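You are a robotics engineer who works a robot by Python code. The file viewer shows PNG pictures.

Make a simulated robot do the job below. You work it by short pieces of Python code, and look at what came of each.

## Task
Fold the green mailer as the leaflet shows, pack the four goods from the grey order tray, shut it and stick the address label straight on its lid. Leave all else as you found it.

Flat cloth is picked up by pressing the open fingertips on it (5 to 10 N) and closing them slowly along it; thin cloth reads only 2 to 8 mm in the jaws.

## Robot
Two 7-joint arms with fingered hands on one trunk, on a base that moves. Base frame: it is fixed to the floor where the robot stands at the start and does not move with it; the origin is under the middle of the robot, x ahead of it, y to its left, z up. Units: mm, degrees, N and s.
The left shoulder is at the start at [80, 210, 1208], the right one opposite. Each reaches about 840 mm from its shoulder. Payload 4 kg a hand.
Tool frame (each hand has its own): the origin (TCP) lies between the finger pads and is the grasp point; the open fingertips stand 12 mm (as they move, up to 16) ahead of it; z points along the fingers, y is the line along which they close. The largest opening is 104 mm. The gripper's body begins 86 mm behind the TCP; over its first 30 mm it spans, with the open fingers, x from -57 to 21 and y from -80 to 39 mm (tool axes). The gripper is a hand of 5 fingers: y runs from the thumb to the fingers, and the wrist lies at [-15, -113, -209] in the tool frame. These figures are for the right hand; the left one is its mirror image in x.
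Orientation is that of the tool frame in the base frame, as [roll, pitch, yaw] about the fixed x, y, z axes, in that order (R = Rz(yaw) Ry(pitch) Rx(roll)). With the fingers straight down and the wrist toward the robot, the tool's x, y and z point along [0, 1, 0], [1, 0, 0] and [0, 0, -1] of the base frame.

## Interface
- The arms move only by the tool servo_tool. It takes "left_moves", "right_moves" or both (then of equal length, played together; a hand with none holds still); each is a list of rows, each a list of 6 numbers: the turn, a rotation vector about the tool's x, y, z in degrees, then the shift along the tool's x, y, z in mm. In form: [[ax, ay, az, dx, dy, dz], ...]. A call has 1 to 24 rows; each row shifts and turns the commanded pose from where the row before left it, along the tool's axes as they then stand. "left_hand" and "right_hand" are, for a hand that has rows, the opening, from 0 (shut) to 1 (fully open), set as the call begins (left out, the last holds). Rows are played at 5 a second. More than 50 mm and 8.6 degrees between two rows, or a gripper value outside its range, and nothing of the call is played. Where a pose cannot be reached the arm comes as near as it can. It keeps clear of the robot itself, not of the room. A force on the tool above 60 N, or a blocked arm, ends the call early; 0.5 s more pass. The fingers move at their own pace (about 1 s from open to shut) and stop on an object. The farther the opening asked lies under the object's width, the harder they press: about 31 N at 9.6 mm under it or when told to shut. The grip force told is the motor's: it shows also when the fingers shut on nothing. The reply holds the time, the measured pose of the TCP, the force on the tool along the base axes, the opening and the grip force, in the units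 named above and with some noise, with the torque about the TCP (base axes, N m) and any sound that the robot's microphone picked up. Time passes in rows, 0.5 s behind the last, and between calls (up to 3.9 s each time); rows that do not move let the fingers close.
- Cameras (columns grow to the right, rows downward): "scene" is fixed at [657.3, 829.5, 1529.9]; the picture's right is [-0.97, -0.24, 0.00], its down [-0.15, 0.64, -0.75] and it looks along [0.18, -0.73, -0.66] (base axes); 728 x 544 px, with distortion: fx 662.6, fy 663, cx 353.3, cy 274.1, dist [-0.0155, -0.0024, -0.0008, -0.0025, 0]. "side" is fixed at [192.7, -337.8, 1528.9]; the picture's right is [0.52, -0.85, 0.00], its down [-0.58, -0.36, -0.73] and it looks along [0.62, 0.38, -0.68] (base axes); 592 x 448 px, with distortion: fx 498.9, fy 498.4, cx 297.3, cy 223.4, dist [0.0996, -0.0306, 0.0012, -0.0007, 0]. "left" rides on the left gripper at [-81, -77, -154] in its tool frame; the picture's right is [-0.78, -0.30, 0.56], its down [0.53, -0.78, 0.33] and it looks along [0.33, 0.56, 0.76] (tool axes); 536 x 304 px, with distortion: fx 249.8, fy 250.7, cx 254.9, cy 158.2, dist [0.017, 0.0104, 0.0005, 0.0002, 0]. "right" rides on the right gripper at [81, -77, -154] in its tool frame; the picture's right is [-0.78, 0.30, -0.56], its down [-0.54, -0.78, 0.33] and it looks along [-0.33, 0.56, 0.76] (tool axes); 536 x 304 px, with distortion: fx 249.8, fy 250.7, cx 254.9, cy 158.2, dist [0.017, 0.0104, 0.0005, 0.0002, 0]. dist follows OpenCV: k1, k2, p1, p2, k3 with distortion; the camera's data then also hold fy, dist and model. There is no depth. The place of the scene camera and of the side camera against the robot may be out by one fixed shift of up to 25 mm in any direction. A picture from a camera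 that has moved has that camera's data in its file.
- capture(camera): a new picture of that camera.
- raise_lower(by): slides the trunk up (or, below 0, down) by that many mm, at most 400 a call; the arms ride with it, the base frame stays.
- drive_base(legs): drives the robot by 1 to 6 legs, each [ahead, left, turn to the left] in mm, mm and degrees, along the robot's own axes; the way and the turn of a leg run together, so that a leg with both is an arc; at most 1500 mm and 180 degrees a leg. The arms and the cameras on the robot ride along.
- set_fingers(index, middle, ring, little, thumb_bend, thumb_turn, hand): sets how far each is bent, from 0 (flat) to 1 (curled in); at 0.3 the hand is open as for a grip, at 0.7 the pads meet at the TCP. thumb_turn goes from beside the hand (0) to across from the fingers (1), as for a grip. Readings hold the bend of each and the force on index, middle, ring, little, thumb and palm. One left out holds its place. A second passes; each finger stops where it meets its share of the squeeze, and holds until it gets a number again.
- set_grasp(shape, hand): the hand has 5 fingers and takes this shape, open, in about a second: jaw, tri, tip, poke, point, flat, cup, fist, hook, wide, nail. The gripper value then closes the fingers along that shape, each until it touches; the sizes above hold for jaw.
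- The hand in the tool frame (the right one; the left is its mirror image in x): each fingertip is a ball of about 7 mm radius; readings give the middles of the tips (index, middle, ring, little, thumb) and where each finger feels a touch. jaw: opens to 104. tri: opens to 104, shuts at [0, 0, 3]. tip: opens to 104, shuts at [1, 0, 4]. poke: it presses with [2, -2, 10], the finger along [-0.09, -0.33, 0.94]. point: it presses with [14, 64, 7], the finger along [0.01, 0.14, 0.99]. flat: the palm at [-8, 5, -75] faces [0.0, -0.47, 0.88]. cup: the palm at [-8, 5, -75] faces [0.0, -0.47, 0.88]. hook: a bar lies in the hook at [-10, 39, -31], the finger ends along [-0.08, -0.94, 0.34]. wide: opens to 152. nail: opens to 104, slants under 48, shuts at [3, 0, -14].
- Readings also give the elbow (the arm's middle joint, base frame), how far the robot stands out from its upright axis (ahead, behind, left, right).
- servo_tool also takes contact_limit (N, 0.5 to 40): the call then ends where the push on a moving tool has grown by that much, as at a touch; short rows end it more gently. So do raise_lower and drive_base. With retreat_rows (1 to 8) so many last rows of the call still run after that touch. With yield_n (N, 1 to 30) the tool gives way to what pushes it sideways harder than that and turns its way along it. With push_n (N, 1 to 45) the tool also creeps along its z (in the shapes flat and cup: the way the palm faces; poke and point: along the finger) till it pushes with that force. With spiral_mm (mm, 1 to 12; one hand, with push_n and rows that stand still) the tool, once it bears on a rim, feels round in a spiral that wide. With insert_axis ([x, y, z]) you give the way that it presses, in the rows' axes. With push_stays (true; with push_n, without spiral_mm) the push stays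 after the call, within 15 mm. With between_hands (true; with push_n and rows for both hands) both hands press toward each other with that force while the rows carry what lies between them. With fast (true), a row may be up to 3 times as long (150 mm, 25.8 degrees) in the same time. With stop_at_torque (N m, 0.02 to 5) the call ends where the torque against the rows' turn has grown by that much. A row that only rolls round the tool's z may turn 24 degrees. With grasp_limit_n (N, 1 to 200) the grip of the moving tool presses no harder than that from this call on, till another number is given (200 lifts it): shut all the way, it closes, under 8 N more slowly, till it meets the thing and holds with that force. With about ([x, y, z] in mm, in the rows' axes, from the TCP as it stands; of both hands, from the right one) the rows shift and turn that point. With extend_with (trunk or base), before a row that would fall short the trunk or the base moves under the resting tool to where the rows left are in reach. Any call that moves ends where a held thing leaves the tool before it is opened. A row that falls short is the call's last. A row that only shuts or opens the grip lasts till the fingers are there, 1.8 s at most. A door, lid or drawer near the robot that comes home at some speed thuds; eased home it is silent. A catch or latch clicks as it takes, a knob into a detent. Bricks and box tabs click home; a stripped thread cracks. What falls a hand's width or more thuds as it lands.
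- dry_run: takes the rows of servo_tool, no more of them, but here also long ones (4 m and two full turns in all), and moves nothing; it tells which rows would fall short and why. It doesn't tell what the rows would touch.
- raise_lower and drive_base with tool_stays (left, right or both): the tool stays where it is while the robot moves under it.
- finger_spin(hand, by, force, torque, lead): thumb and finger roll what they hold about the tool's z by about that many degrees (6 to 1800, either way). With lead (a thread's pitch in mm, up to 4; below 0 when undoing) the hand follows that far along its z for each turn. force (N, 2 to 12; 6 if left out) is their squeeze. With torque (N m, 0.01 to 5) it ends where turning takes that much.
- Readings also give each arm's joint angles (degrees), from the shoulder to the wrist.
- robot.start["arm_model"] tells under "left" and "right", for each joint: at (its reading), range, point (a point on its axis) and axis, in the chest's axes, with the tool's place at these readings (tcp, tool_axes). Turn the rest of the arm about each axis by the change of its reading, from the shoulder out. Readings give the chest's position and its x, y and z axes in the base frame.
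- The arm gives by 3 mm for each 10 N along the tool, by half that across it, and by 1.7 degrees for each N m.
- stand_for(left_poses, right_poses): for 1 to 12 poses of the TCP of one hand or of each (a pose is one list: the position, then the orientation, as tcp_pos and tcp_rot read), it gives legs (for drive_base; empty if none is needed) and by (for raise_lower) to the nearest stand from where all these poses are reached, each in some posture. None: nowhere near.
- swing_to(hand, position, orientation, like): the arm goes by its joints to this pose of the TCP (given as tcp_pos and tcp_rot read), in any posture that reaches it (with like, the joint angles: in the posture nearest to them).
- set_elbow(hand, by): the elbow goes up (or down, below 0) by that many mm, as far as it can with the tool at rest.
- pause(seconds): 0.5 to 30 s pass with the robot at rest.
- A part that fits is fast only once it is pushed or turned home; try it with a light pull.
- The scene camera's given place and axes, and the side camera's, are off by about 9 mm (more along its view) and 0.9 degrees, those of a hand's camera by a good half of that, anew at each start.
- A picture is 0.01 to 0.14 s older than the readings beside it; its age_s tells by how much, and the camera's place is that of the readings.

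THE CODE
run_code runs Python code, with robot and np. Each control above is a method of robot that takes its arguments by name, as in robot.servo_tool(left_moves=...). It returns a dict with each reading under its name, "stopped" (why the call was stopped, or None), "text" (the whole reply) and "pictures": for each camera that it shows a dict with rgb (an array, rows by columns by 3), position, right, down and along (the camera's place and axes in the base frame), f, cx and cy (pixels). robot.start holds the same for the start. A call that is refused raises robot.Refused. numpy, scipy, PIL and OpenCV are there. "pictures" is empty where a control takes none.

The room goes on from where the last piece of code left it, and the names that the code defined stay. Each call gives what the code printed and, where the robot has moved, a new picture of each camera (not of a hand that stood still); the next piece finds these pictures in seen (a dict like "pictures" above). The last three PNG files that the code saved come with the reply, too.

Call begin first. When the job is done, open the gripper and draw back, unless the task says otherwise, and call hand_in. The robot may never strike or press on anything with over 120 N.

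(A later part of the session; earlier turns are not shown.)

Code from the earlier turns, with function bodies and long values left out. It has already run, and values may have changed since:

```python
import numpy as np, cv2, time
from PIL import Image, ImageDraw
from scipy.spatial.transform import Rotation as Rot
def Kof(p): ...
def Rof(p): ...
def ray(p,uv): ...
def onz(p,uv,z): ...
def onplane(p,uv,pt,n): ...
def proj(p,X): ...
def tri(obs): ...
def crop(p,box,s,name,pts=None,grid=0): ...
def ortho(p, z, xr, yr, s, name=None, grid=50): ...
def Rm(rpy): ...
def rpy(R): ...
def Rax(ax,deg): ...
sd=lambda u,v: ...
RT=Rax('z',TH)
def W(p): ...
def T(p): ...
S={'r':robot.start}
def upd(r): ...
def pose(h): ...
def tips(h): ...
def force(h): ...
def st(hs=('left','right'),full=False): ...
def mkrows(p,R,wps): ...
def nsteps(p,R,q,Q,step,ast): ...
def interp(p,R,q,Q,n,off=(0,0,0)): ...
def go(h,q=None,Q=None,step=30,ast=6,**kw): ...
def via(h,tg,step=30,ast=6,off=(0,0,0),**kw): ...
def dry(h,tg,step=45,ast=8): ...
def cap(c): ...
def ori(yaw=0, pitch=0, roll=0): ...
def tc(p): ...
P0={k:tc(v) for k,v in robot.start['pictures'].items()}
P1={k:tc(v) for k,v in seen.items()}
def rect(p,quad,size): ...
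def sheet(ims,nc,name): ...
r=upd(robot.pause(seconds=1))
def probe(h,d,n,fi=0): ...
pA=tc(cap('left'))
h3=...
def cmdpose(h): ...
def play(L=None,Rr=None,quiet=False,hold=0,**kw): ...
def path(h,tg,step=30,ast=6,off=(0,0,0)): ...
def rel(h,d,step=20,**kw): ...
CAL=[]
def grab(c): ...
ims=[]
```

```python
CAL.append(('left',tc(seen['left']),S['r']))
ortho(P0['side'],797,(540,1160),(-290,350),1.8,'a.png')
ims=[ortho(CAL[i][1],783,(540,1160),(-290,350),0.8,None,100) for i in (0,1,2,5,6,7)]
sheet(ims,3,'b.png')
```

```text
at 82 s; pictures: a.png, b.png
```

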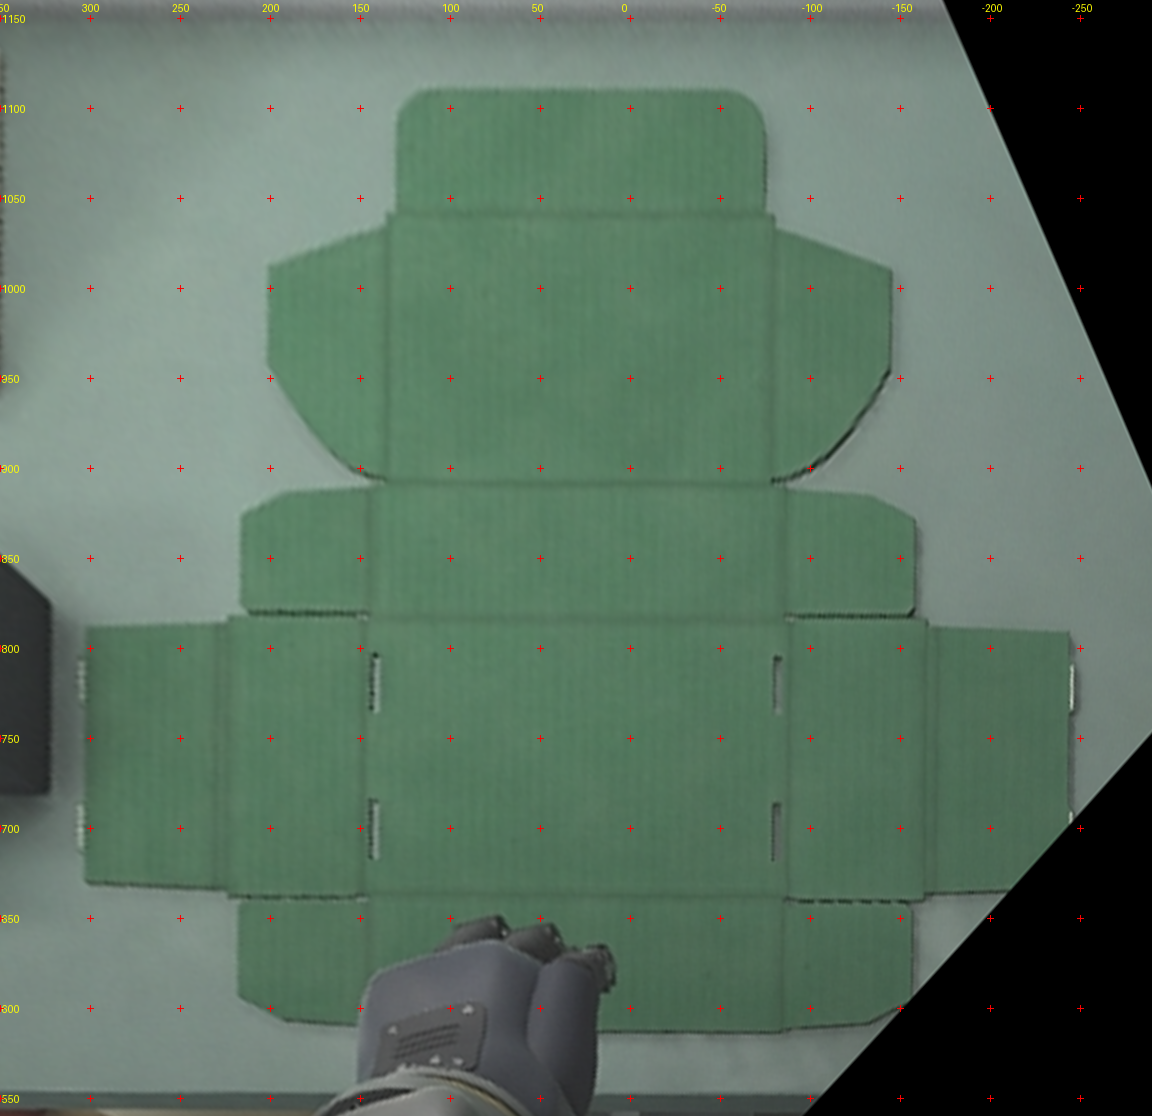

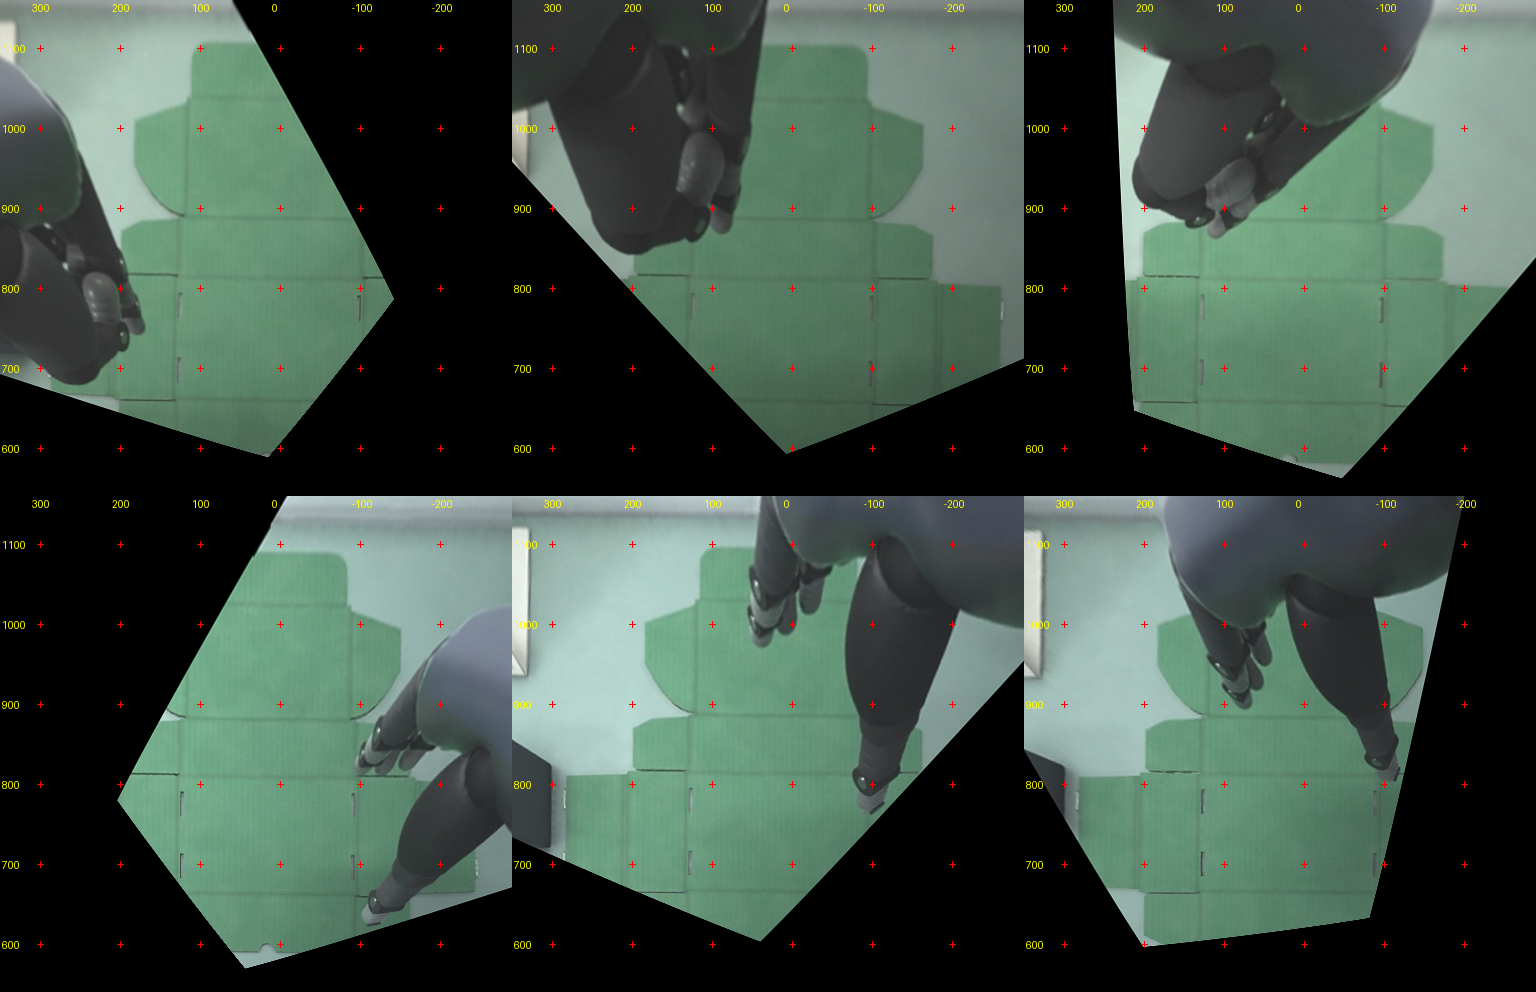

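```python
from scipy.optimize import least_squares
feats=np.array([(1012,201),(957,201),(1010,-145),(955,-145),(1041,134),(1041,-80),(892,140),(892,-83),(874,216),(871,-159),(818,218),(817,-162),(812,302),(670,302),(809,-245),(781,141),(699,142),(779,-82),(698,-81),(662,220),(660,-160),(607,218),(1104,123),(1104,-69),(662,147),(660,-87),(818,146),(817,-86)],float)
def gimg(p,z,c,half,s=2):
    im=np.array(ortho(p,z,(c[0]-half,c[0]+half),(c[1]-half,c[1]+half),s,None,0)).astype(np.float32)
    bad=im.sum(2)==0
    g=np.log(im[...,0]+im[...,2]+20); g=cv2.GaussianBlur(g,(0,0),2.0)
    return g,bad,im
def applyc(p,x):
    q=dict(p); R=Rof(p); Rn=Rot.from_rotvec(np.radians(x[:3])).as_matrix()@R
    q['position']=np.array(p['position'])+R.T@x[3:6]; q['right'],q['down'],q['along']=Rn; return q
views=[(c,p) for c,p,r in CAL]+[('left',pA),('left',P0['left']),('right',P0['right']),('left',P1['left']),('right',P1['right']),('scene',P0['scene']),('side',P0['side'])]
names=['left','right','scene','side']
def match(CX,F3,srch):
    obs=[]
    for j,f in enumerate(feats):
        t,_,_=gimg(P0['side'],797,f,20)
        for i,(c,p) in enumerate(views):
            if c=='side': obs.append((i,j,proj(p,[f[0],f[1],797])[0])); continue
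            pc=applyc(p,CX[c]); z=783 if (c!='scene' or np.any(CX[c])) else 797
            cen=F3[j] if z==783 else f
            g,bad,im=gimg(pc,z,cen,20+srch)
            m=cv2.matchTemplate(g,t,cv2.TM_CCOEFF_NORMED); a,b=np.unravel_index(m.argmax(),m.shape)
            if m.max()<0.8 or bad[a:a+80,b:b+80].any() or min(a,b)==0 or max(a,b)>=m.shape[0]-1: continue
            pat=im[a:a+80,b:b+80]
            if ((pat[...,1]-pat[...,0])<6).mean()>0.08: continue
            obs.append((i,j,proj(pc,[cen[0]+srch-a/2,cen[1]+srch-b/2,z])[0]))
    return obs
def solve(obs,CX,F3):
    def res(x):
        C={n:x[6*k:6*k+6] for k,n in enumerate(names)}; F=np.c_[x[24:].reshape(-1,2),np.full(len(feats),783.)]
        ps=[applyc(p,C[c]) for c,p in views]; out=[]
        for i in range(len(views)):
            o=[(j,uv) for ii,j,uv in obs if ii==i]
            if o: out.append((proj(ps[i],F[[j for j,_ in o]])-np.array([uv for _,uv in o])).ravel())
        pri=[C[n]/np.array([.5,.5,.5,4,4,4] if k<2 else [1,1,1,18,18,18])*0.7 for k,n in enumerate(names)]
        return np.concatenate(out+pri)
    x0=np.concatenate([CX[n] for n in names]+[F3.ravel()])
    s=least_squares(res,x0,loss='soft_l1',f_scale=1.0)
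    r=res(s.x)[:-24]; print(len(obs),'rms',np.sqrt((r**2).mean()),'med',np.median(abs(r)))
    return {n:s.x[6*k:6*k+6] for k,n in enumerate(names)},s.x[24:].reshape(-1,2)
CX={n:np.zeros(6) for n in names}; F3=feats+[-5,-13]
for srch in (18,6,4):
    obs=match(CX,F3,srch); CX,F3=solve(obs,CX,F3)
    print({k:v.round(2).tolist() for k,v in CX.items()})
print(np.bincount([o[0] for o in obs]))
print(np.c_[feats,F3])
```

```text
184 rms 1.0252908807463514 med 0.3068949994903889
{'left': [0.45, 0.27, 0.06, -2.35, -1.4, -1.39], 'right': [0.25, -0.28, -0.18, 2.44, -1.03, -15.17], 'scene': [-0.09, 0.29, -0.12, 5.85, 2.52, 16.08], 'side': [0.12, -0.41, -0.01, 0.22, 15.6, 4.65]}
184 rms 0.5422603806584128 med 0.2769263335833756
{'left': [0.44, 0.29, 0.08, -2.27, -1.1, -1.36], 'right': [0.3, -0.34, -0.14, 1.98, -1.61, -15.39], 'scene': [-0.1, 0.29, -0.12, 5.55, 2.89, 15.67], 'side': [0.09, -0.4, -0.0, 0.2, 16.06, 4.8]}
179 rms 0.45920175215826586 med 0.24543838531951678
{'left': [0.44, 0.26, 0.06, -2.29, -1.3, -1.06], 'right': [0.31, -0.41, -0.15, 1.3, -1.86, -14.74], 'scene': [-0.11, 0.25, -0.12, 4.87, 3.0, 16.4], 'side': [0.12, -0.4, -0.03, 0.45, 15.57, 4.81]}
[ 7 10  7 16  3  7 10  9  4 12  3  5 15 12 11 20 28]
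[[1012.   201.  1010.2  187.4]
 [ 957.   201.   954.2  187.5]
 [1010.  -145.  1007.4 -157.5]
 [ 955.  -145.   954.5 -157.3]
 [1041.   134.  1038.8  120.5]
 [1041.   -80.  1038.2  -92.7]
 [ 892.   140.   889.9  126.6]
 [ 892.   -83.   888.7  -96.1]
 [ 874.   216.   872.3  202.8]
 [ 871.  -159.   869.3 -170.1]
 [ 818.   218.   816.8  205. ]
 [ 817.  -162.   814.  -172.4]
 [ 812.   302.   811.4  288.5]
 [ 670.   302.   668.3  289.7]
 [ 809.  -245.   805.6 -256.9]
 [ 781.   141.   778.8  128.8]
 [ 699.   142.   697.3  130.4]
 [ 779.   -82.   776.3  -93.7]
 [ 698.   -81.   695.3  -92.3]
 [ 662.   220.   660.2  208.2]
 [ 660.  -160.   657.1 -170.5]
 [ 607.   218.   604.4  206. ]
 [1104.   123.  1101.4  109. ]
 [1104.   -69.  1101.   -82.5]
 [ 662.   147.   659.3  134. ]
 [ 660.   -87.   657.2  -98.4]
 [ 818.   146.   815.9  131.8]
 [ 817.   -86.   813.6  -99.4]]
at 82 s; pictures: none, as the robot has not moved
```

```python
def cc(c,p): return applyc(tc(p),CX[c])
def look(c): return cc(c,cap(c))
def now(c): return cc(c,seen[c])
def alltips(): return np.r_[tips('left'),tips('right')]
ims=[crop(now('scene'),(360,80,500,250),4,None,pts=alltips()),crop(now('right'),(190,120,330,304),3.6,None,pts=tips('right')),crop(now('left'),(190,120,330,304),3.6,None,pts=tips('left'))]
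sheet(ims,3,'a.png')
ortho(applyc(P0['side'],CX['side']),783,(540,1160),(-290,350),1.8,'b.png')
```

```text
at 82 s; pictures: a.png, b.png
```

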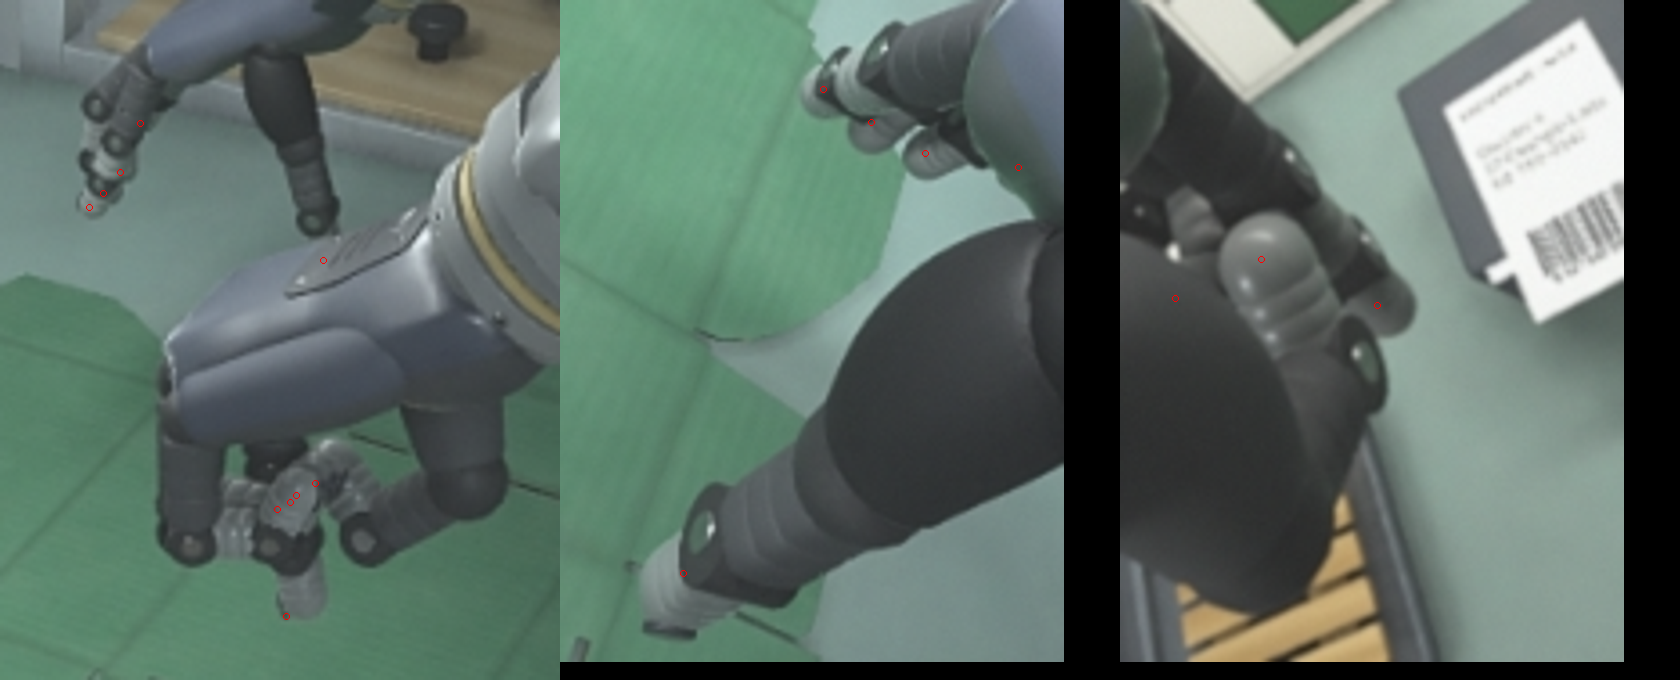

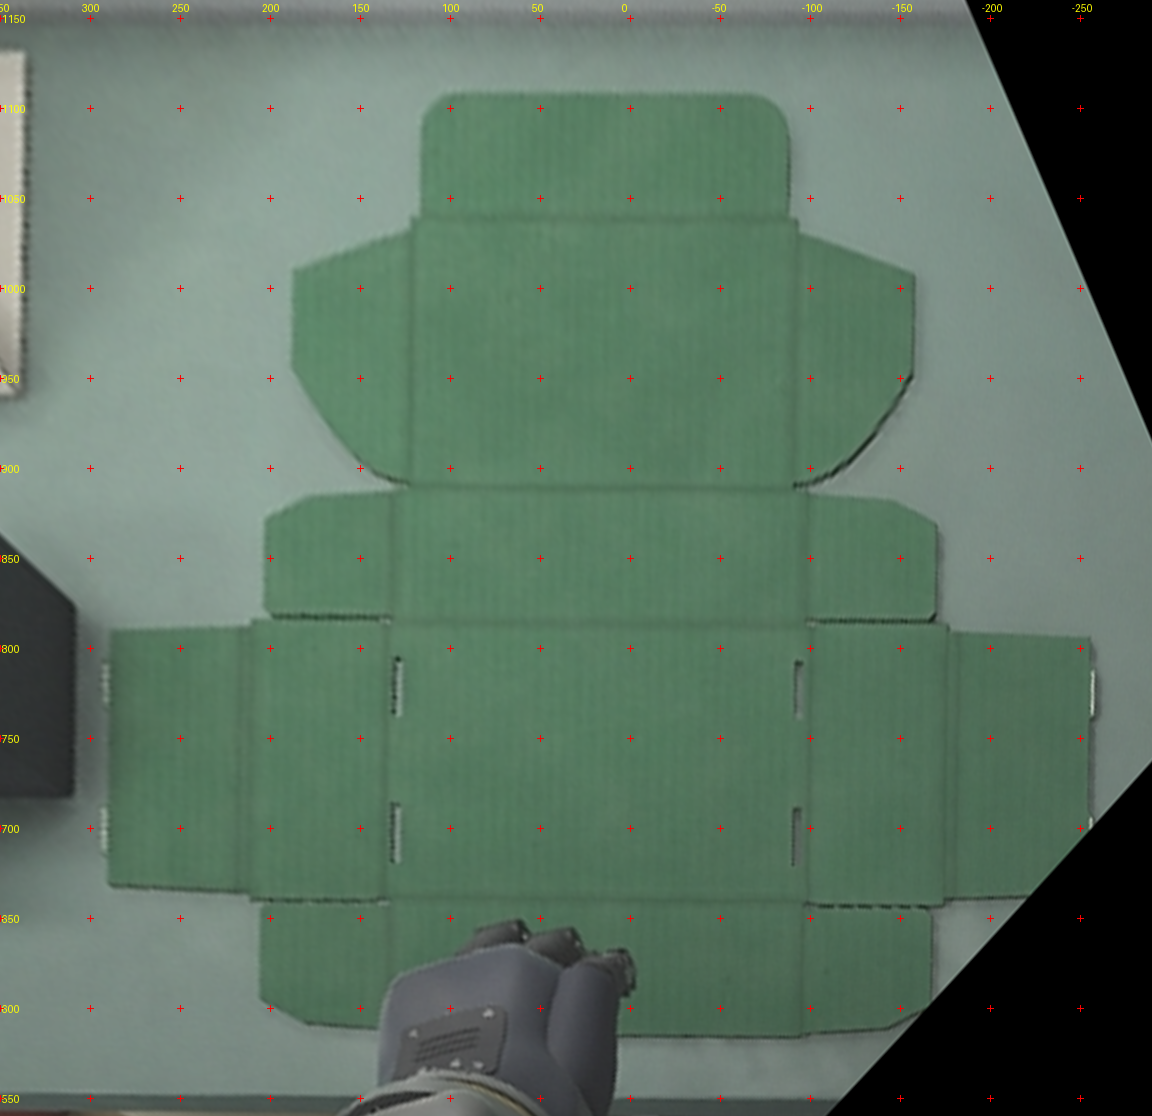

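```python
via('right',[((740,-30,900),ori())])
upd(robot.set_grasp(shape='poke',hand='right'))
via('right',[((740,-30,800),ori())])
probe('right',(0,0,-1),14)
rB=S['r']; pB={c:tc(cap(c)) for c in ('right','scene','side')}
ims=[crop(applyc(pB['scene'],CX['scene']),(400,140,520,240),5,None,pts=alltips()),crop(applyc(pB['right'],CX['right']),(190,150,330,270),4,None,pts=tips('right'))]
sheet(ims,2,'a.png')
```

```text
[741.5 -30.6 797.3] tip [741.1 -27.9 794.7] F [-0.1  0.3 -0.1] [0.1, 0.0, 0.0, 0.0, 0.0, 0.1]
[740.  -30.3 797.4] tip [739.6 -27.6 794.8] F [ 0.1 -0.2  0.4] [0.0, 0.0, 0.0, 0.0, 0.1, 0.0]
[740.4 -30.2 795.2] tip [740.  -27.5 792.6] F [1.  0.5 0.1] [0.1, 0.0, 0.0, 0.1, 0.0, 0.0]
[740.5 -29.3 795.5] tip [740.1 -26.6 792.9] F [ 0.5 -0.5 -0.6] [0.1, 0.0, 0.0, 0.0, 0.1, 0.1]
[741.1 -28.5 794.8] tip [740.7 -25.8 792.2] F [0.7 0.7 0.2] [0.1, 0.1, 0.0, 0.0, 0.0, 0.0]
[741.3 -30.3 793.7] tip [740.1 -28.5 790.2] F [-0.1  0.3  0.4] [0.4, 0.1, 0.1, 0.0, 0.1, 0.1]
[741.4 -30.1 793.9] tip [740.2 -28.4 790.4] F [-1.2 -0.1  2.1] [3.1, 0.0, 0.1, 0.1, 0.1, 0.0]
[741.4 -30.  794.2] tip [741.2 -28.5 791.1] F [-0.7 -1.9  4.7] [4.4, 0.0, 0.0, 0.0, 0.0, 0.1]
[741.7 -30.9 793.7] tip [741.5 -29.4 790.6] F [-1.5  0.2  4.7] [4.7, 0.1, 0.0, 0.0, 0.1, 0.0]
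[741.4 -30.8 793.9] tip [741.2 -29.2 790.8] F [-0.2 -0.1  8.2] [7.2, 0.1, 0.1, 0.1, 0.0, 0.1]
at 96 s; pictures: scene, right, side, a.png
```

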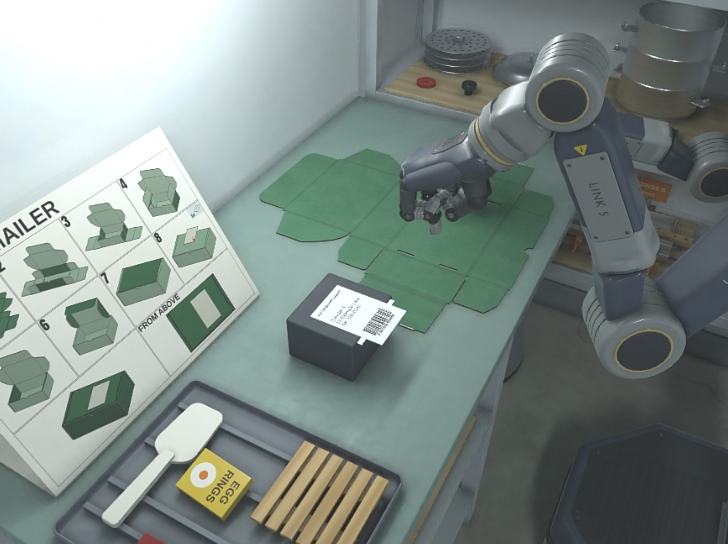

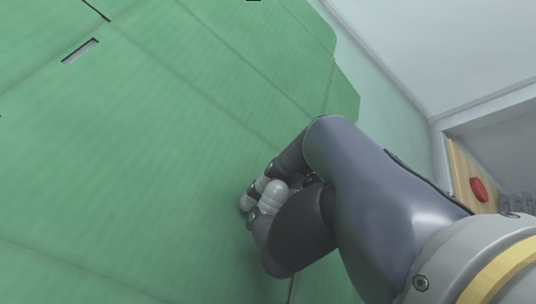

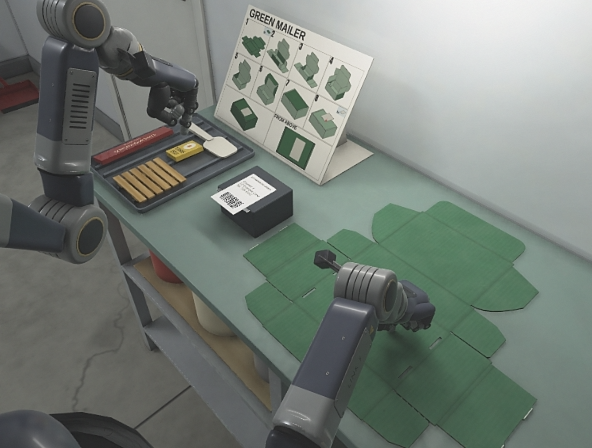

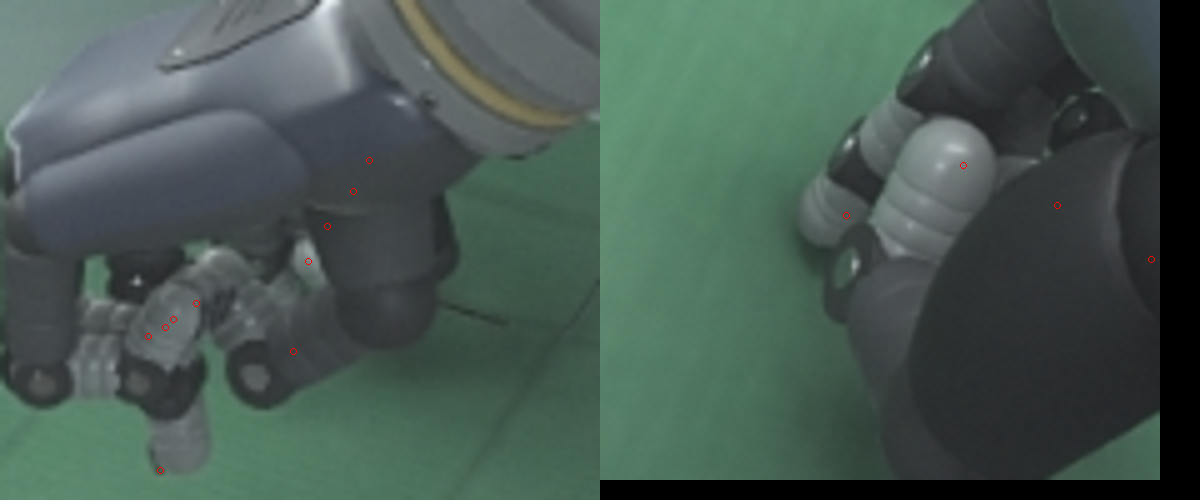

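```python
def tipsr(r,h):
    p=T(r[h+'_tcp_pos']);R=RT.T@Rm(r[h+'_tcp_rot']); return p+np.array(r[h+'_fingertips'])@R.T
pR,rR=CAL[8][1],CAL[8][2]; pL,rL=CAL[9][1],CAL[9][2]
extra=[('right',pR,tipsr(rR,'right')[[0,2,1,4]],[(261.7,145),(290.9,163.4),(275,156.4),(219.5,286.2)]),
 ('right',pB['right'],tipsr(rB,'right')[[0,4]],[(245.7,204),(276.5,190.2)]),
 ('left',pL,tipsr(rL,'left')[[4,0]],[(230.3,191.2),(263.1,204.2)]),
 ('scene',P0['scene'],np.array([tipsr(rL,'left')[0],tipsr(rR,'right')[0]]),[(435,228.7),(382.5,130.2)])]
def applyc(p,x):
    q=dict(p); R=Rof(p); Rn=Rot.from_rotvec(np.radians(x[:3])).as_matrix()@R
    q['position']=np.array(p['position'])+R.T@x[3:6]; q['right'],q['down'],q['along']=Rn
    if len(x)>6: q['f']=p['f']*(1+x[6]/100); q['fy']=p['fy']*(1+x[6]/100); q['cx']=p['cx']+x[7]; q['cy']=p['cy']+x[8]
    return q
def solve2(obs,CX,F3):
    nv=len(views); nf=len(feats)*2
    O=[([j for ii,j,uv in obs if ii==i],np.array([uv for ii,j,uv in obs if ii==i])) for i in range(nv)]
    def res(x,v=False):
        C={n:x[9*k:9*k+9] for k,n in enumerate(names)}; F=np.c_[x[36:36+nf].reshape(-1,2),np.full(len(feats),783.3)]
        V=x[36+nf:].reshape(-1,6); out=[]
        for i,(c,p) in enumerate(views):
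            pp=applyc(applyc(p,C[c]),V[i]*(1 if c in('left','right') else 0))
            out.append((proj(pp,F[O[i][0]])-O[i][1]).ravel()*2)
        ex=[(proj(applyc(p,C[c]),X)-np.array(uv)).ravel()*1.0 for c,p,X,uv in extra]
        if v: print('feat rms',np.concatenate(out).std()/2,'tips',ex)
        pri=[C[n]/np.array(([.5,.5,.5,4,4,7] if k<2 else [1,1,1,18,18,18])+[.7,2,2]) for k,n in enumerate(names)]
        return np.concatenate(out+ex+pri+[(V/np.array([.12,.12,.12,.8,.8,.8])).ravel()])
    x0=np.concatenate([np.r_[CX[n][:6],0,0,0] for n in names]+[F3.ravel(),np.zeros(6*nv)])
    s=least_squares(res,x0,loss='soft_l1',f_scale=2.0); res(s.x,True)
    return {n:s.x[9*k:9*k+9] for k,n in enumerate(names)},s.x[36:36+nf].reshape(-1,2)
CX,F4=solve2(obs,CX,F3)
for k,v in CX.items(): print(k,v.round(2).tolist())
print(np.c_[F4,F4-F3])
```

```text
feat rms 0.29492186509293056 tips [array([-0.8,  0.2, -1.5, -0.2, -0.8, -1.8,  0.6, -4.8]), array([2.9, 1.1, 1. , 2.8]), array([ 0.8,  0.2, -0.5,  0. ]), array([-2. ,  3.4, -0.2,  1.1])]
left [0.35, 0.15, 0.07, -4.57, -0.88, -1.39, 0.26, -0.81, 0.13]
right [0.26, 0.17, -0.02, 3.99, -3.15, -12.93, -0.09, -1.63, -0.58]
scene [-0.32, 0.07, -0.08, 1.27, 7.88, 20.98, 0.07, 0.22, 0.44]
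side [0.16, 0.05, -0.15, 4.87, 13.1, 4.18, -0.2, -2.0, -0.44]
[[1010.2  187.1    0.    -0.3]
 [ 954.3  187.3    0.1   -0.2]
 [1007.2 -157.3   -0.2    0.2]
 [ 954.7 -157.1    0.2    0.2]
 [1038.9  120.4    0.1   -0.1]
 [1038.1  -92.7   -0.     0. ]
 [ 890.6  126.7    0.7    0.1]
 [ 889.5  -96.3    0.8   -0.2]
 [ 872.8  202.8    0.5    0. ]
 [ 869.7 -170.     0.4    0.1]
 [ 817.3  205.2    0.5    0.2]
 [ 814.5 -172.3    0.5    0.1]
 [ 811.8  288.7    0.4    0.2]
 [ 669.3  290.1    1.     0.4]
 [ 806.1 -256.6    0.6    0.2]
 [ 779.8  129.1    1.     0.3]
 [ 698.2  130.5    0.9    0.2]
 [ 777.2  -93.9    0.9   -0.2]
 [ 696.3  -92.6    1.    -0.3]
 [ 661.2  208.3    1.     0.2]
 [ 658.5 -171.     1.3   -0.5]
 [ 605.   206.6    0.7    0.6]
 [1101.3  108.8   -0.1   -0.2]
 [1100.6  -82.6   -0.4   -0. ]
 [ 659.7  134.4    0.4    0.4]
 [ 658.3  -99.1    1.1   -0.7]
 [ 816.8  132.1    0.9    0.3]
 [ 814.5  -99.5    0.9   -0.1]]
at 96 s; pictures: none, as the robot has not moved
```

```python
rel('right',(0,0,15))
via('right',[((700,15,810),ori()),((700,15,797),ori())])
r=rel('right',(0,0,-1),push_n=4,hold=4); st('right')
r=rel('right',(-60,0,0),step=5,push_n=4); st('right')
rel('right',(0,0,40))
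via('left',[((600,420,1000),ori())])
ortho(look('scene'),783,(480,1160),(-290,350),1.5,'a.png')
```

```text
R p [700.7  14.3 794. ] rot [-0.1 -0.3  0.1] F [ 0.6 -1.2  3.5] w 0.0 ff [3.7, 0.0, 0.1, 0.1, 0.0, 0.0]
R p [639.6  13.8 793.1] rot [-0.1 -0.3  0. ] F [1.2 0.  4. ] w 0.0 ff [4.2, 0.0, 0.0, 0.0, 0.0, 0.1]
at 105 s; pictures: scene, right, left, side, a.png
```

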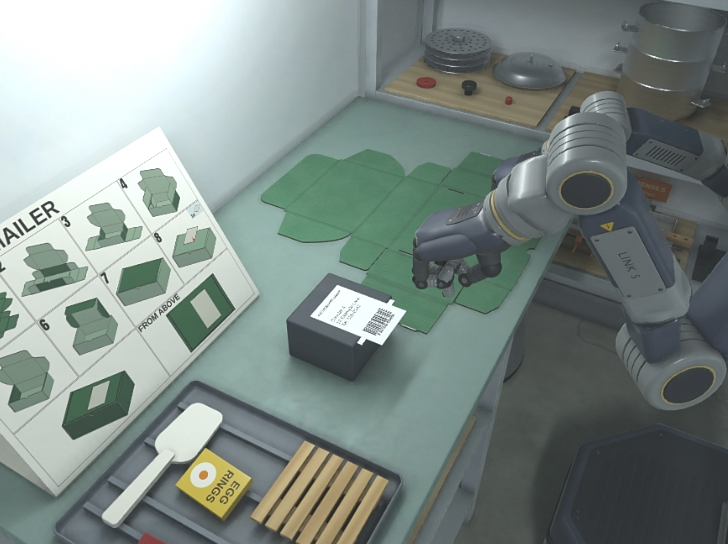

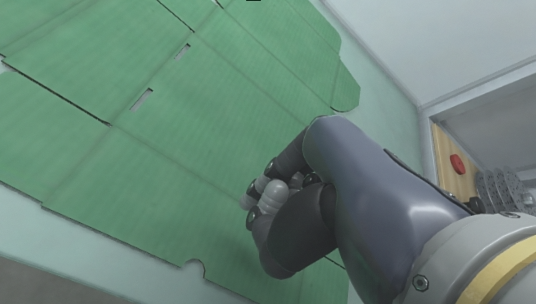

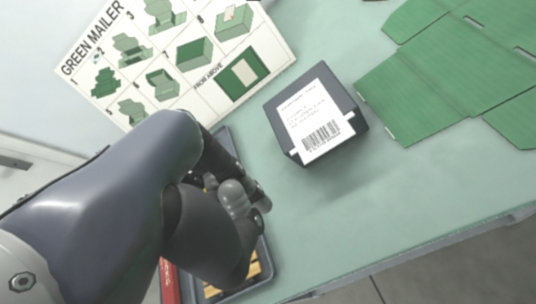

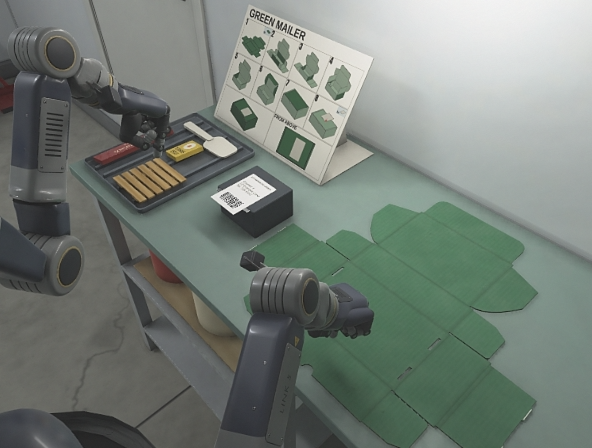

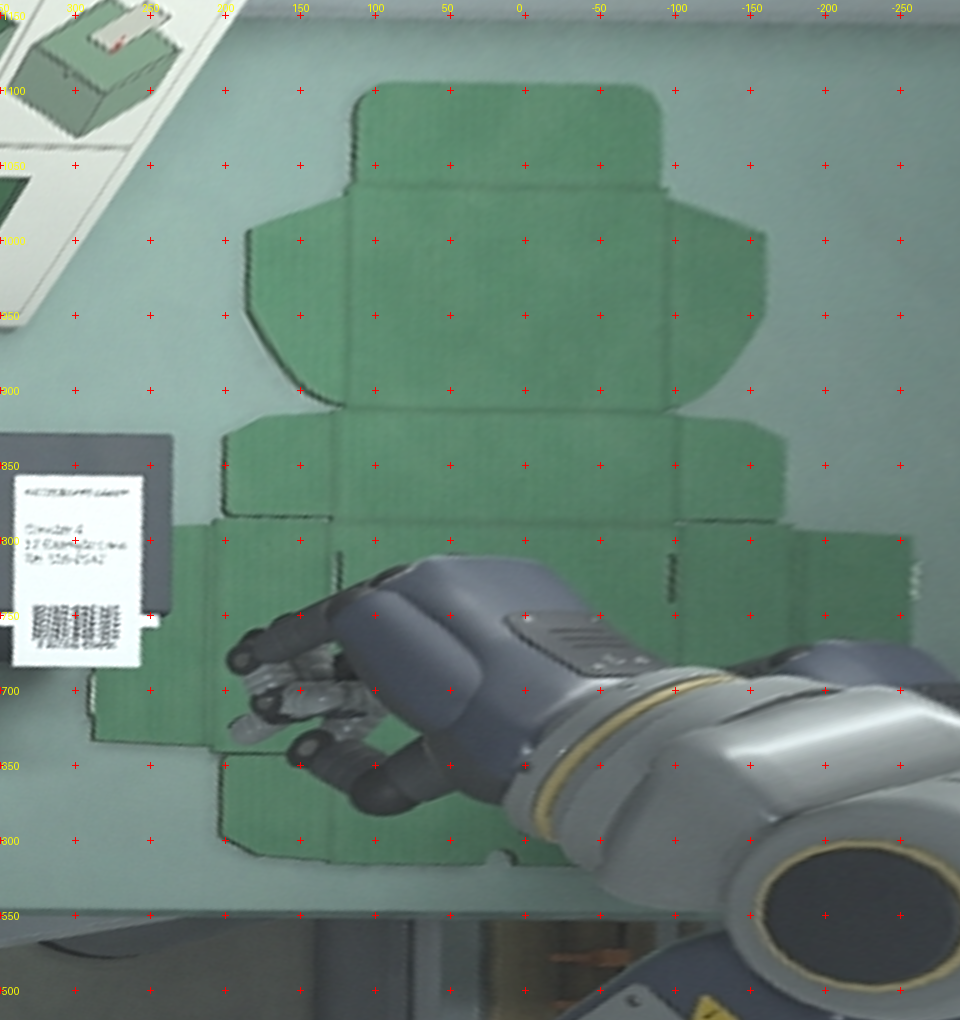

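```python
h4=r'''
def tipl(h,i=0): return np.array(S['r'][h+'_fingertips'][i],float)
def at(h,x,Q,i=0,off=None):
    o=tipl(h,i) if off is None else np.array(off,float)
    return (np.array(x,float)-Q@o,Q)
def shape(h,s): return upd(robot.set_grasp(shape=s,hand=h))
def grip(h,w,n=2,**kw): return upd(robot.servo_tool(**{h+'_moves':[[0]*6]*n,h+'_hand':w},**kw))
def wait(t=0.6): return upd(robot.pause(seconds=t))
def sv(h,w,**kw): return play(**{('L' if h=='left' else 'Rr'):w},**kw)
'''
open('h4.py','w').write(h4); exec(h4)
rel('right',(0,0,30)); shape('right','point')
Q=ori(0,-10,0)
via('right',[at('right',(715,14,830),Q),at('right',(715,14,796),Q)])
st('right',True)
r=rel('right',(0,0,-1),push_n=4,hold=4,insert_axis=[float(x) for x in Q.T@[0,0,-1]]) if False else rel('right',(0,0,-8),step=1.5,hold=3)
st('right',True)
r=rel('right',(-20,0,0),step=4,hold=2); st('right',True)
```

```text
R p [651.5   0.3 783. ] rot [ 0.1 -9.8 -0.1] F [0.6 0.1 0.5] w 0.0 ff [0.1, 0.0, 0.0, 0.0, 0.0, 0.0]
   j [-17.9, 7.5, -13.1, 90.8, -24.5, -58.5, 37.0] elbow [ 250.6 -168.1  906.2] 
   tips [[714.1, 14.2, 794.2], [635.1, -8.7, 838.0], [631.7, -24.7, 843.1], [630.0, -36.7, 847.3], [678.1, 18.1, 814.9]]
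R p [649.5   0.3 776.1] rot [  0.2 -10.1  -0.1] F [-0.1 -0.2  2.2] w 0.0 ff [1.9, 0.0, 0.0, 0.0, 0.1, 0.1]
   j [-17.9, 7.1, -13.1, 89.9, -25.1, -57.0, 37.8] elbow [ 246.9 -167.9  911.1] 
   tips [[712.1, 14.2, 787.7], [632.8, -8.8, 831.0], [629.5, -24.8, 836.0], [627.7, -36.9, 840.2], [676.0, 18.1, 808.2]]
R p [632.    0.4 777.1] rot [  0.2 -10.1  -0.1] F [ 1.6 -0.7  1.8] w 0.0 ff [2.5, 0.0, 0.1, 0.0, 0.0, 0.1]
   j [-18.7, 3.8, -13.7, 93.3, -26.7, -57.8, 39.2] elbow [ 231.  -174.3  906.8] 
   tips [[694.6, 14.2, 788.7], [615.3, -8.8, 832.0], [612.0, -24.8, 837.0], [610.2, -36.8, 841.2], [658.5, 18.1, 809.2]]
at 113 s; pictures: scene, right, side
```

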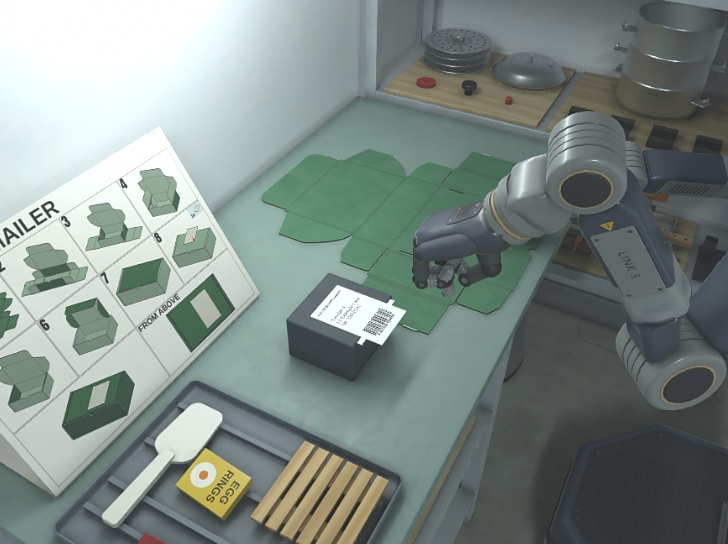

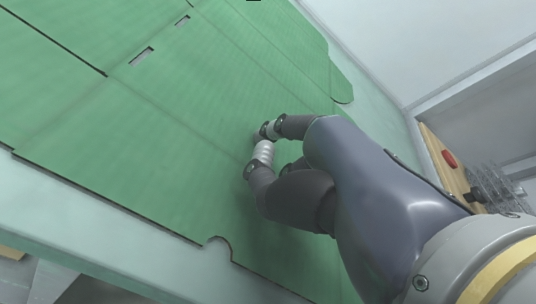

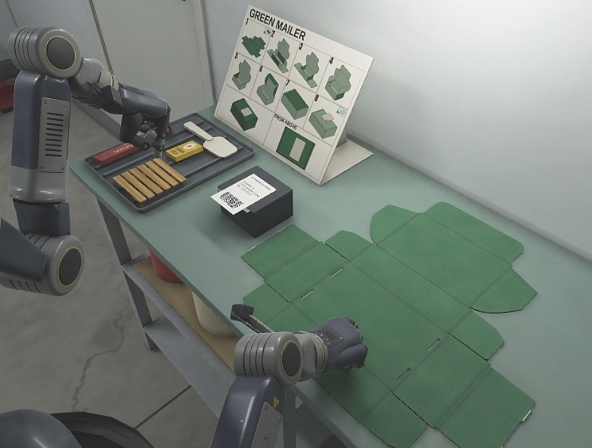

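```python
def down(h): return [float(x) for x in pose(h)[1].T@[0,0,-1]]
r=rel('right',(0,0,-3.5),step=1,hold=3); st('right',True)
r=rel('right',(-20,0,0),step=4,hold=2); st('right',True)
ortho(look('side'),783,(480,1160),(-290,350),1.5,'a.png')
```

```text
R p [631.    0.4 775.5] rot [  0.3 -10.7  -0.2] F [-0.5 -0.1  5.9] w 0.0 ff [5.9, 0.0, 0.0, 0.1, 0.0, 0.0]
   j [-18.7, 3.5, -13.8, 93.0, -27.3, -56.8, 39.9] elbow [ 228.6 -176.3  906.2] 
   tips [[693.4, 14.3, 787.8], [613.7, -8.8, 830.2], [610.3, -24.8, 835.2], [608.4, -36.9, 839.3], [657.1, 18.1, 807.9]]
R p [612.7   1.  774.5] rot [  0.3 -10.7  -0.2] F [ 2.9 -0.7  5.6] w 96.1 ff [6.1, 0.1, 0.1, 0.0, 0.1, 0.0]
   j [-19.4, 0.3, -14.4, 95.9, -29.1, -57.2, 41.4] elbow [ 215.5 -181.5  909.5] 
   tips [[675.2, 14.8, 786.8], [595.4, -8.2, 829.2], [592.0, -24.3, 834.2], [590.2, -36.3, 838.3], [638.8, 18.7, 806.9]]
at 116 s; pictures: scene, right, side, a.png
```

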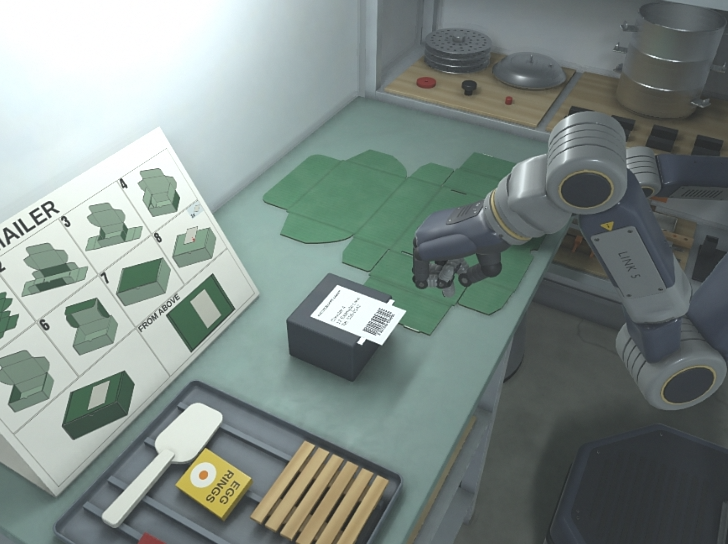

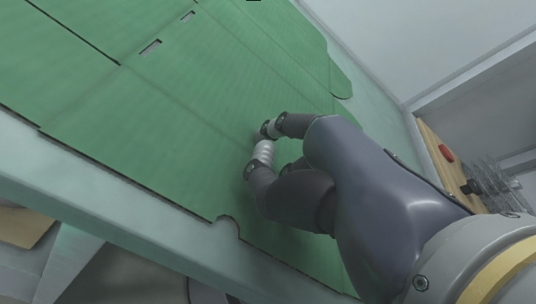

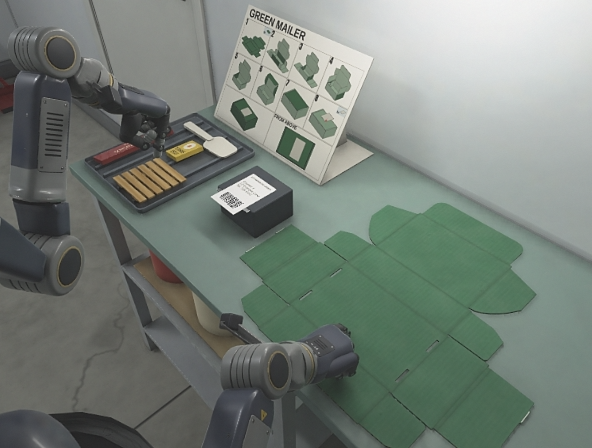

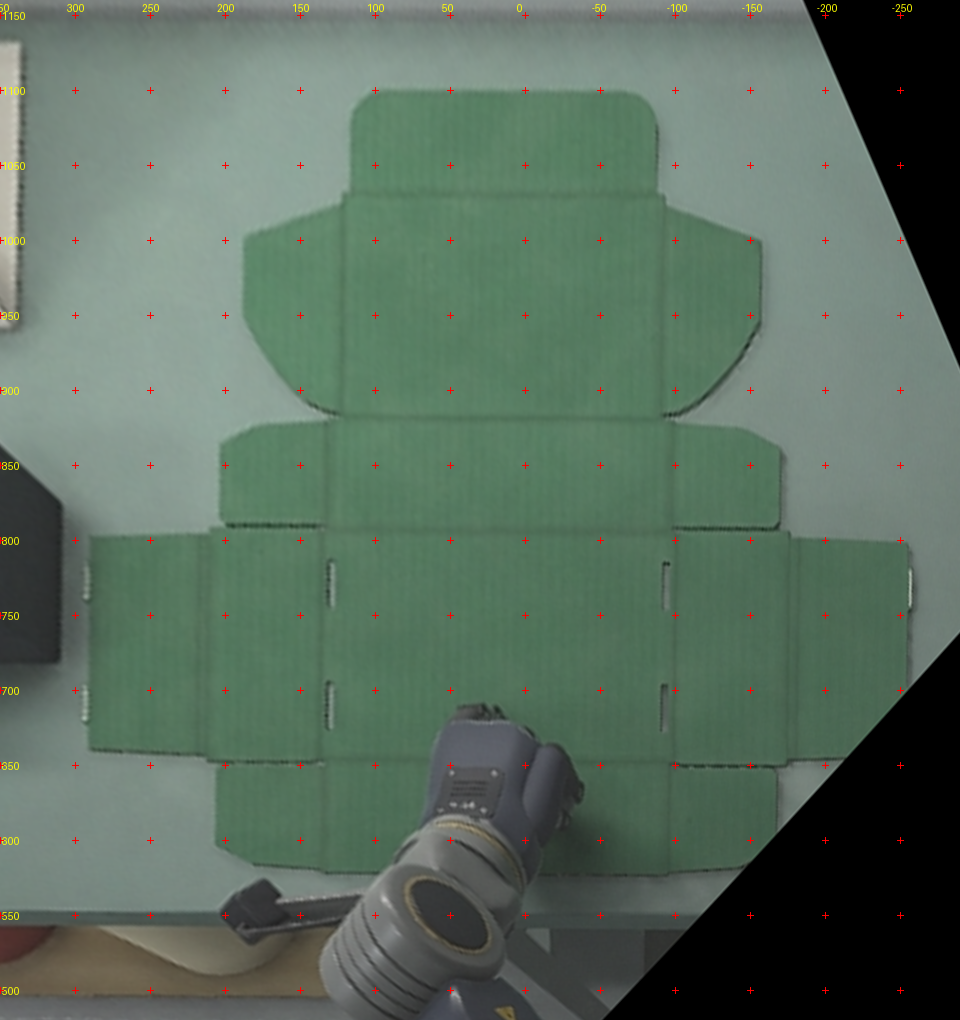

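```python
h5=r'''
BX={'u':729.0,'v':17.3,'yaw':-0.45,'z':780.0}
def B(a,b,c=0.): # box frame -> table frame
    return np.array([BX['u'],BX['v'],BX['z']])+Rax('z',BX['yaw'])@np.array([a,b,c],float)
def Binv(p): return (np.array(p,float)-np.array([BX['u'],BX['v'],BX['z']]))@Rax('z',BX['yaw'])
def bori(yaw=0,pitch=0,roll=0): return ori(yaw+BX['yaw'],pitch,roll)
ANG=dict(F=0,K=0,L=0,T=0,DL=0,DR=0,EFL=0,EFR=0,EKL=0,EKR=0,SL=0,SR=0,IL=0,IR=0)
def panels(A=None):
    A={**ANG,**(A or {})}; out={}
    c=lambda d:np.cos(np.radians(d)); s=lambda d:np.sin(np.radians(d))
    X,Y,Z=np.eye(3)
    def poly(o,e1,e2,pts): return np.array([B(*(o+e1*x+e2*y)) for x,y in pts])
    out['base']=poly(np.zeros(3),X,Y,[(-77,-118),(77,-118),(77,118),(-77,118)])
    ear=[(0,2.5),(70,2.5),(74,6),(74,55),(50,69),(0,72.5)]
    for k,sg in (('F',-1),('K',1)):
        o=sg*77*X; d=sg*X*c(A[k])+Z*s(A[k]); n=-sg*X*s(A[k])+Z*c(A[k])
        out[k]=poly(o,d,Y,[(0,-114),(74.5,-114),(74.5,114),(0,114)])
        for e,t in (('L',1),('R',-1)):
            a=A['E'+k+e]; out['E'+k+e]=poly(o+t*114*Y,t*Y*c(a)+n*s(a),d,ear)
        if k=='K':
            o2=o+74.5*d; a2=A['K']+A['L']; d2=X*c(a2)+Z*s(a2); n2=-X*s(a2)+Z*c(a2)
            out['L']=poly(o2,d2,Y,[(0,-106.5),(149,-106.5),(149,106.5),(0,106.5)])
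            a3=a2+A['T']; d3=X*c(a3)+Z*s(a3)
            out['T']=poly(o2+149*d2,d3,Y,[(0,-102),(55,-102),(65,-97),(69.5,-87),(69.5,87),(65,97),(55,102),(0,102)])
            for e,t in (('L',1),('R',-1)):
                a=A['D'+e]; out['D'+e]=poly(o2+t*106.5*Y,t*Y*c(a)+n2*s(a),d2,[(0,2),(20,8),(42,31),(66,64),(66,119),(0,142)])
    for e,t in (('L',1),('R',-1)):
        a=A['S'+e]; o=t*118*Y; d=t*Y*c(a)+Z*s(a)
        out['S'+e]=poly(o,d,X,[(0,-78),(75,-78),(75,78),(0,78)])
        a2=a+A['I'+e]/2; o2=o+75*d+6.5*(t*Y*c(a2)+Z*s(a2)); a3=a+A['I'+e]
        out['I'+e]=poly(o2,t*Y*c(a3)+Z*s(a3),X,[(0,-74),(73,-71.5),(73,71.5),(0,74)])
    return out
def over(p,box=None,s=2,name=None,A=None,only=None,pts=None,grid=0):
    if box is None: box=(0,0,p['rgb'].shape[1],p['rgb'].shape[0])
    im=crop(p,box,s,None,pts=pts,grid=grid); d=ImageDraw.Draw(im)
    for k,P in panels(A).items():
        if only is not None and k not in only: continue
        for i in range(len(P)):
            seg=np.linspace(P[i],P[(i+1)%len(P)],8); cz=(seg-p['position'])@Rof(p).T
            seg=seg[(cz[:,2]>20)&(np.hypot(cz[:,0],cz[:,1])<1.7*cz[:,2])]
            if len(seg)>1: d.line([tuple(x) for x in (proj(p,seg)+.5-box[:2])*s],fill=(255,60,200),width=1)
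    if name: im.save(name)
    return im
def sheet(ims,nc,name):
    w=max(i.width for i in ims);h=max(i.height for i in ims);nr=(len(ims)+nc-1)//nc
    o=Image.new('RGB',(w*nc,h*nr))
    for k,i in enumerate(ims): o.paste(i,((k%nc)*w,(k//nc)*h))
    o.save(name)
'''
open('h5.py','w').write(h5); exec(h5)
rel('right',(0,0,60))
via('right',[((600,-60,880),ori())])
shape('right','nail'); grip('right',0.4,3)
print(S['r']['right_fingertips'])
r=upd(robot.set_fingers(index=0.95,hand='right')); print(r['right_fingertips'],r['right_bend'])
Q=ori(-60)
via('left',[((640,250,980),ori(-30)),at('left',B(20,90,100),Q),at('left',B(20,90,16),Q)])
r=rel('left',(0,0,-1),push_n=7,hold=6); st(full=True)
over(look('right'),s=2.5,name='a.png',pts=tips('right'))
over(look('side'),(200,170,560,448),3,'b.png',pts=alltips())
```

```text
[[1.1, 27.6, -13.8], [-9.6, -4.2, -47.4], [-25.3, -7.2, -56.2], [-35.7, -7.9, -61.5], [0.7, -27.9, -14.7]]
[[5.2, -5.7, -34.6], [-9.6, -4.2, -47.4], [-25.3, -7.2, -56.2], [-35.7, -7.9, -61.5], [1.6, -28.9, -15.4]] [0.87, 0.93, 0.95, 0.96, 0.42, 1.0]
L p [749.6 108.  794.1] rot [ -0.1  -0.4 -60. ] F [-0.7 -1.5  6.7] w 0.1 ff [6.4, 0.1, 0.0, 0.1, 0.0, 0.0]
   j [5.3, 40.8, -19.3, 53.7, 42.3, -69.4, -54.7] elbow [409.4 274.  969. ] 
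   tips [[748.2, 106.9, 790.3], [755.8, 115.9, 840.9], [767.1, 126.9, 849.1], [777.3, 134.2, 854.9], [742.6, 107.7, 835.4]]
R p [600.  -61.6 881. ] rot [ 0.5 -0.1 -0.1] F [-0.4  0.2  0. ] w 23.4 ff [0.0, 0.0, 0.0, 0.0, 0.0, 0.0]
   j [-12.5, 9.6, -8.3, 113.5, -11.0, -87.8, 18.3] elbow [ 260.2 -164.1  910.4] 
   tips [[587.8, -57.1, 930.1], [595.7, -71.6, 928.3], [592.6, -87.4, 937.0], [591.9, -97.8, 942.2], [571.1, -60.1, 896.4]]
at 128 s; pictures: scene, right, left, side, a.png, b.png
```

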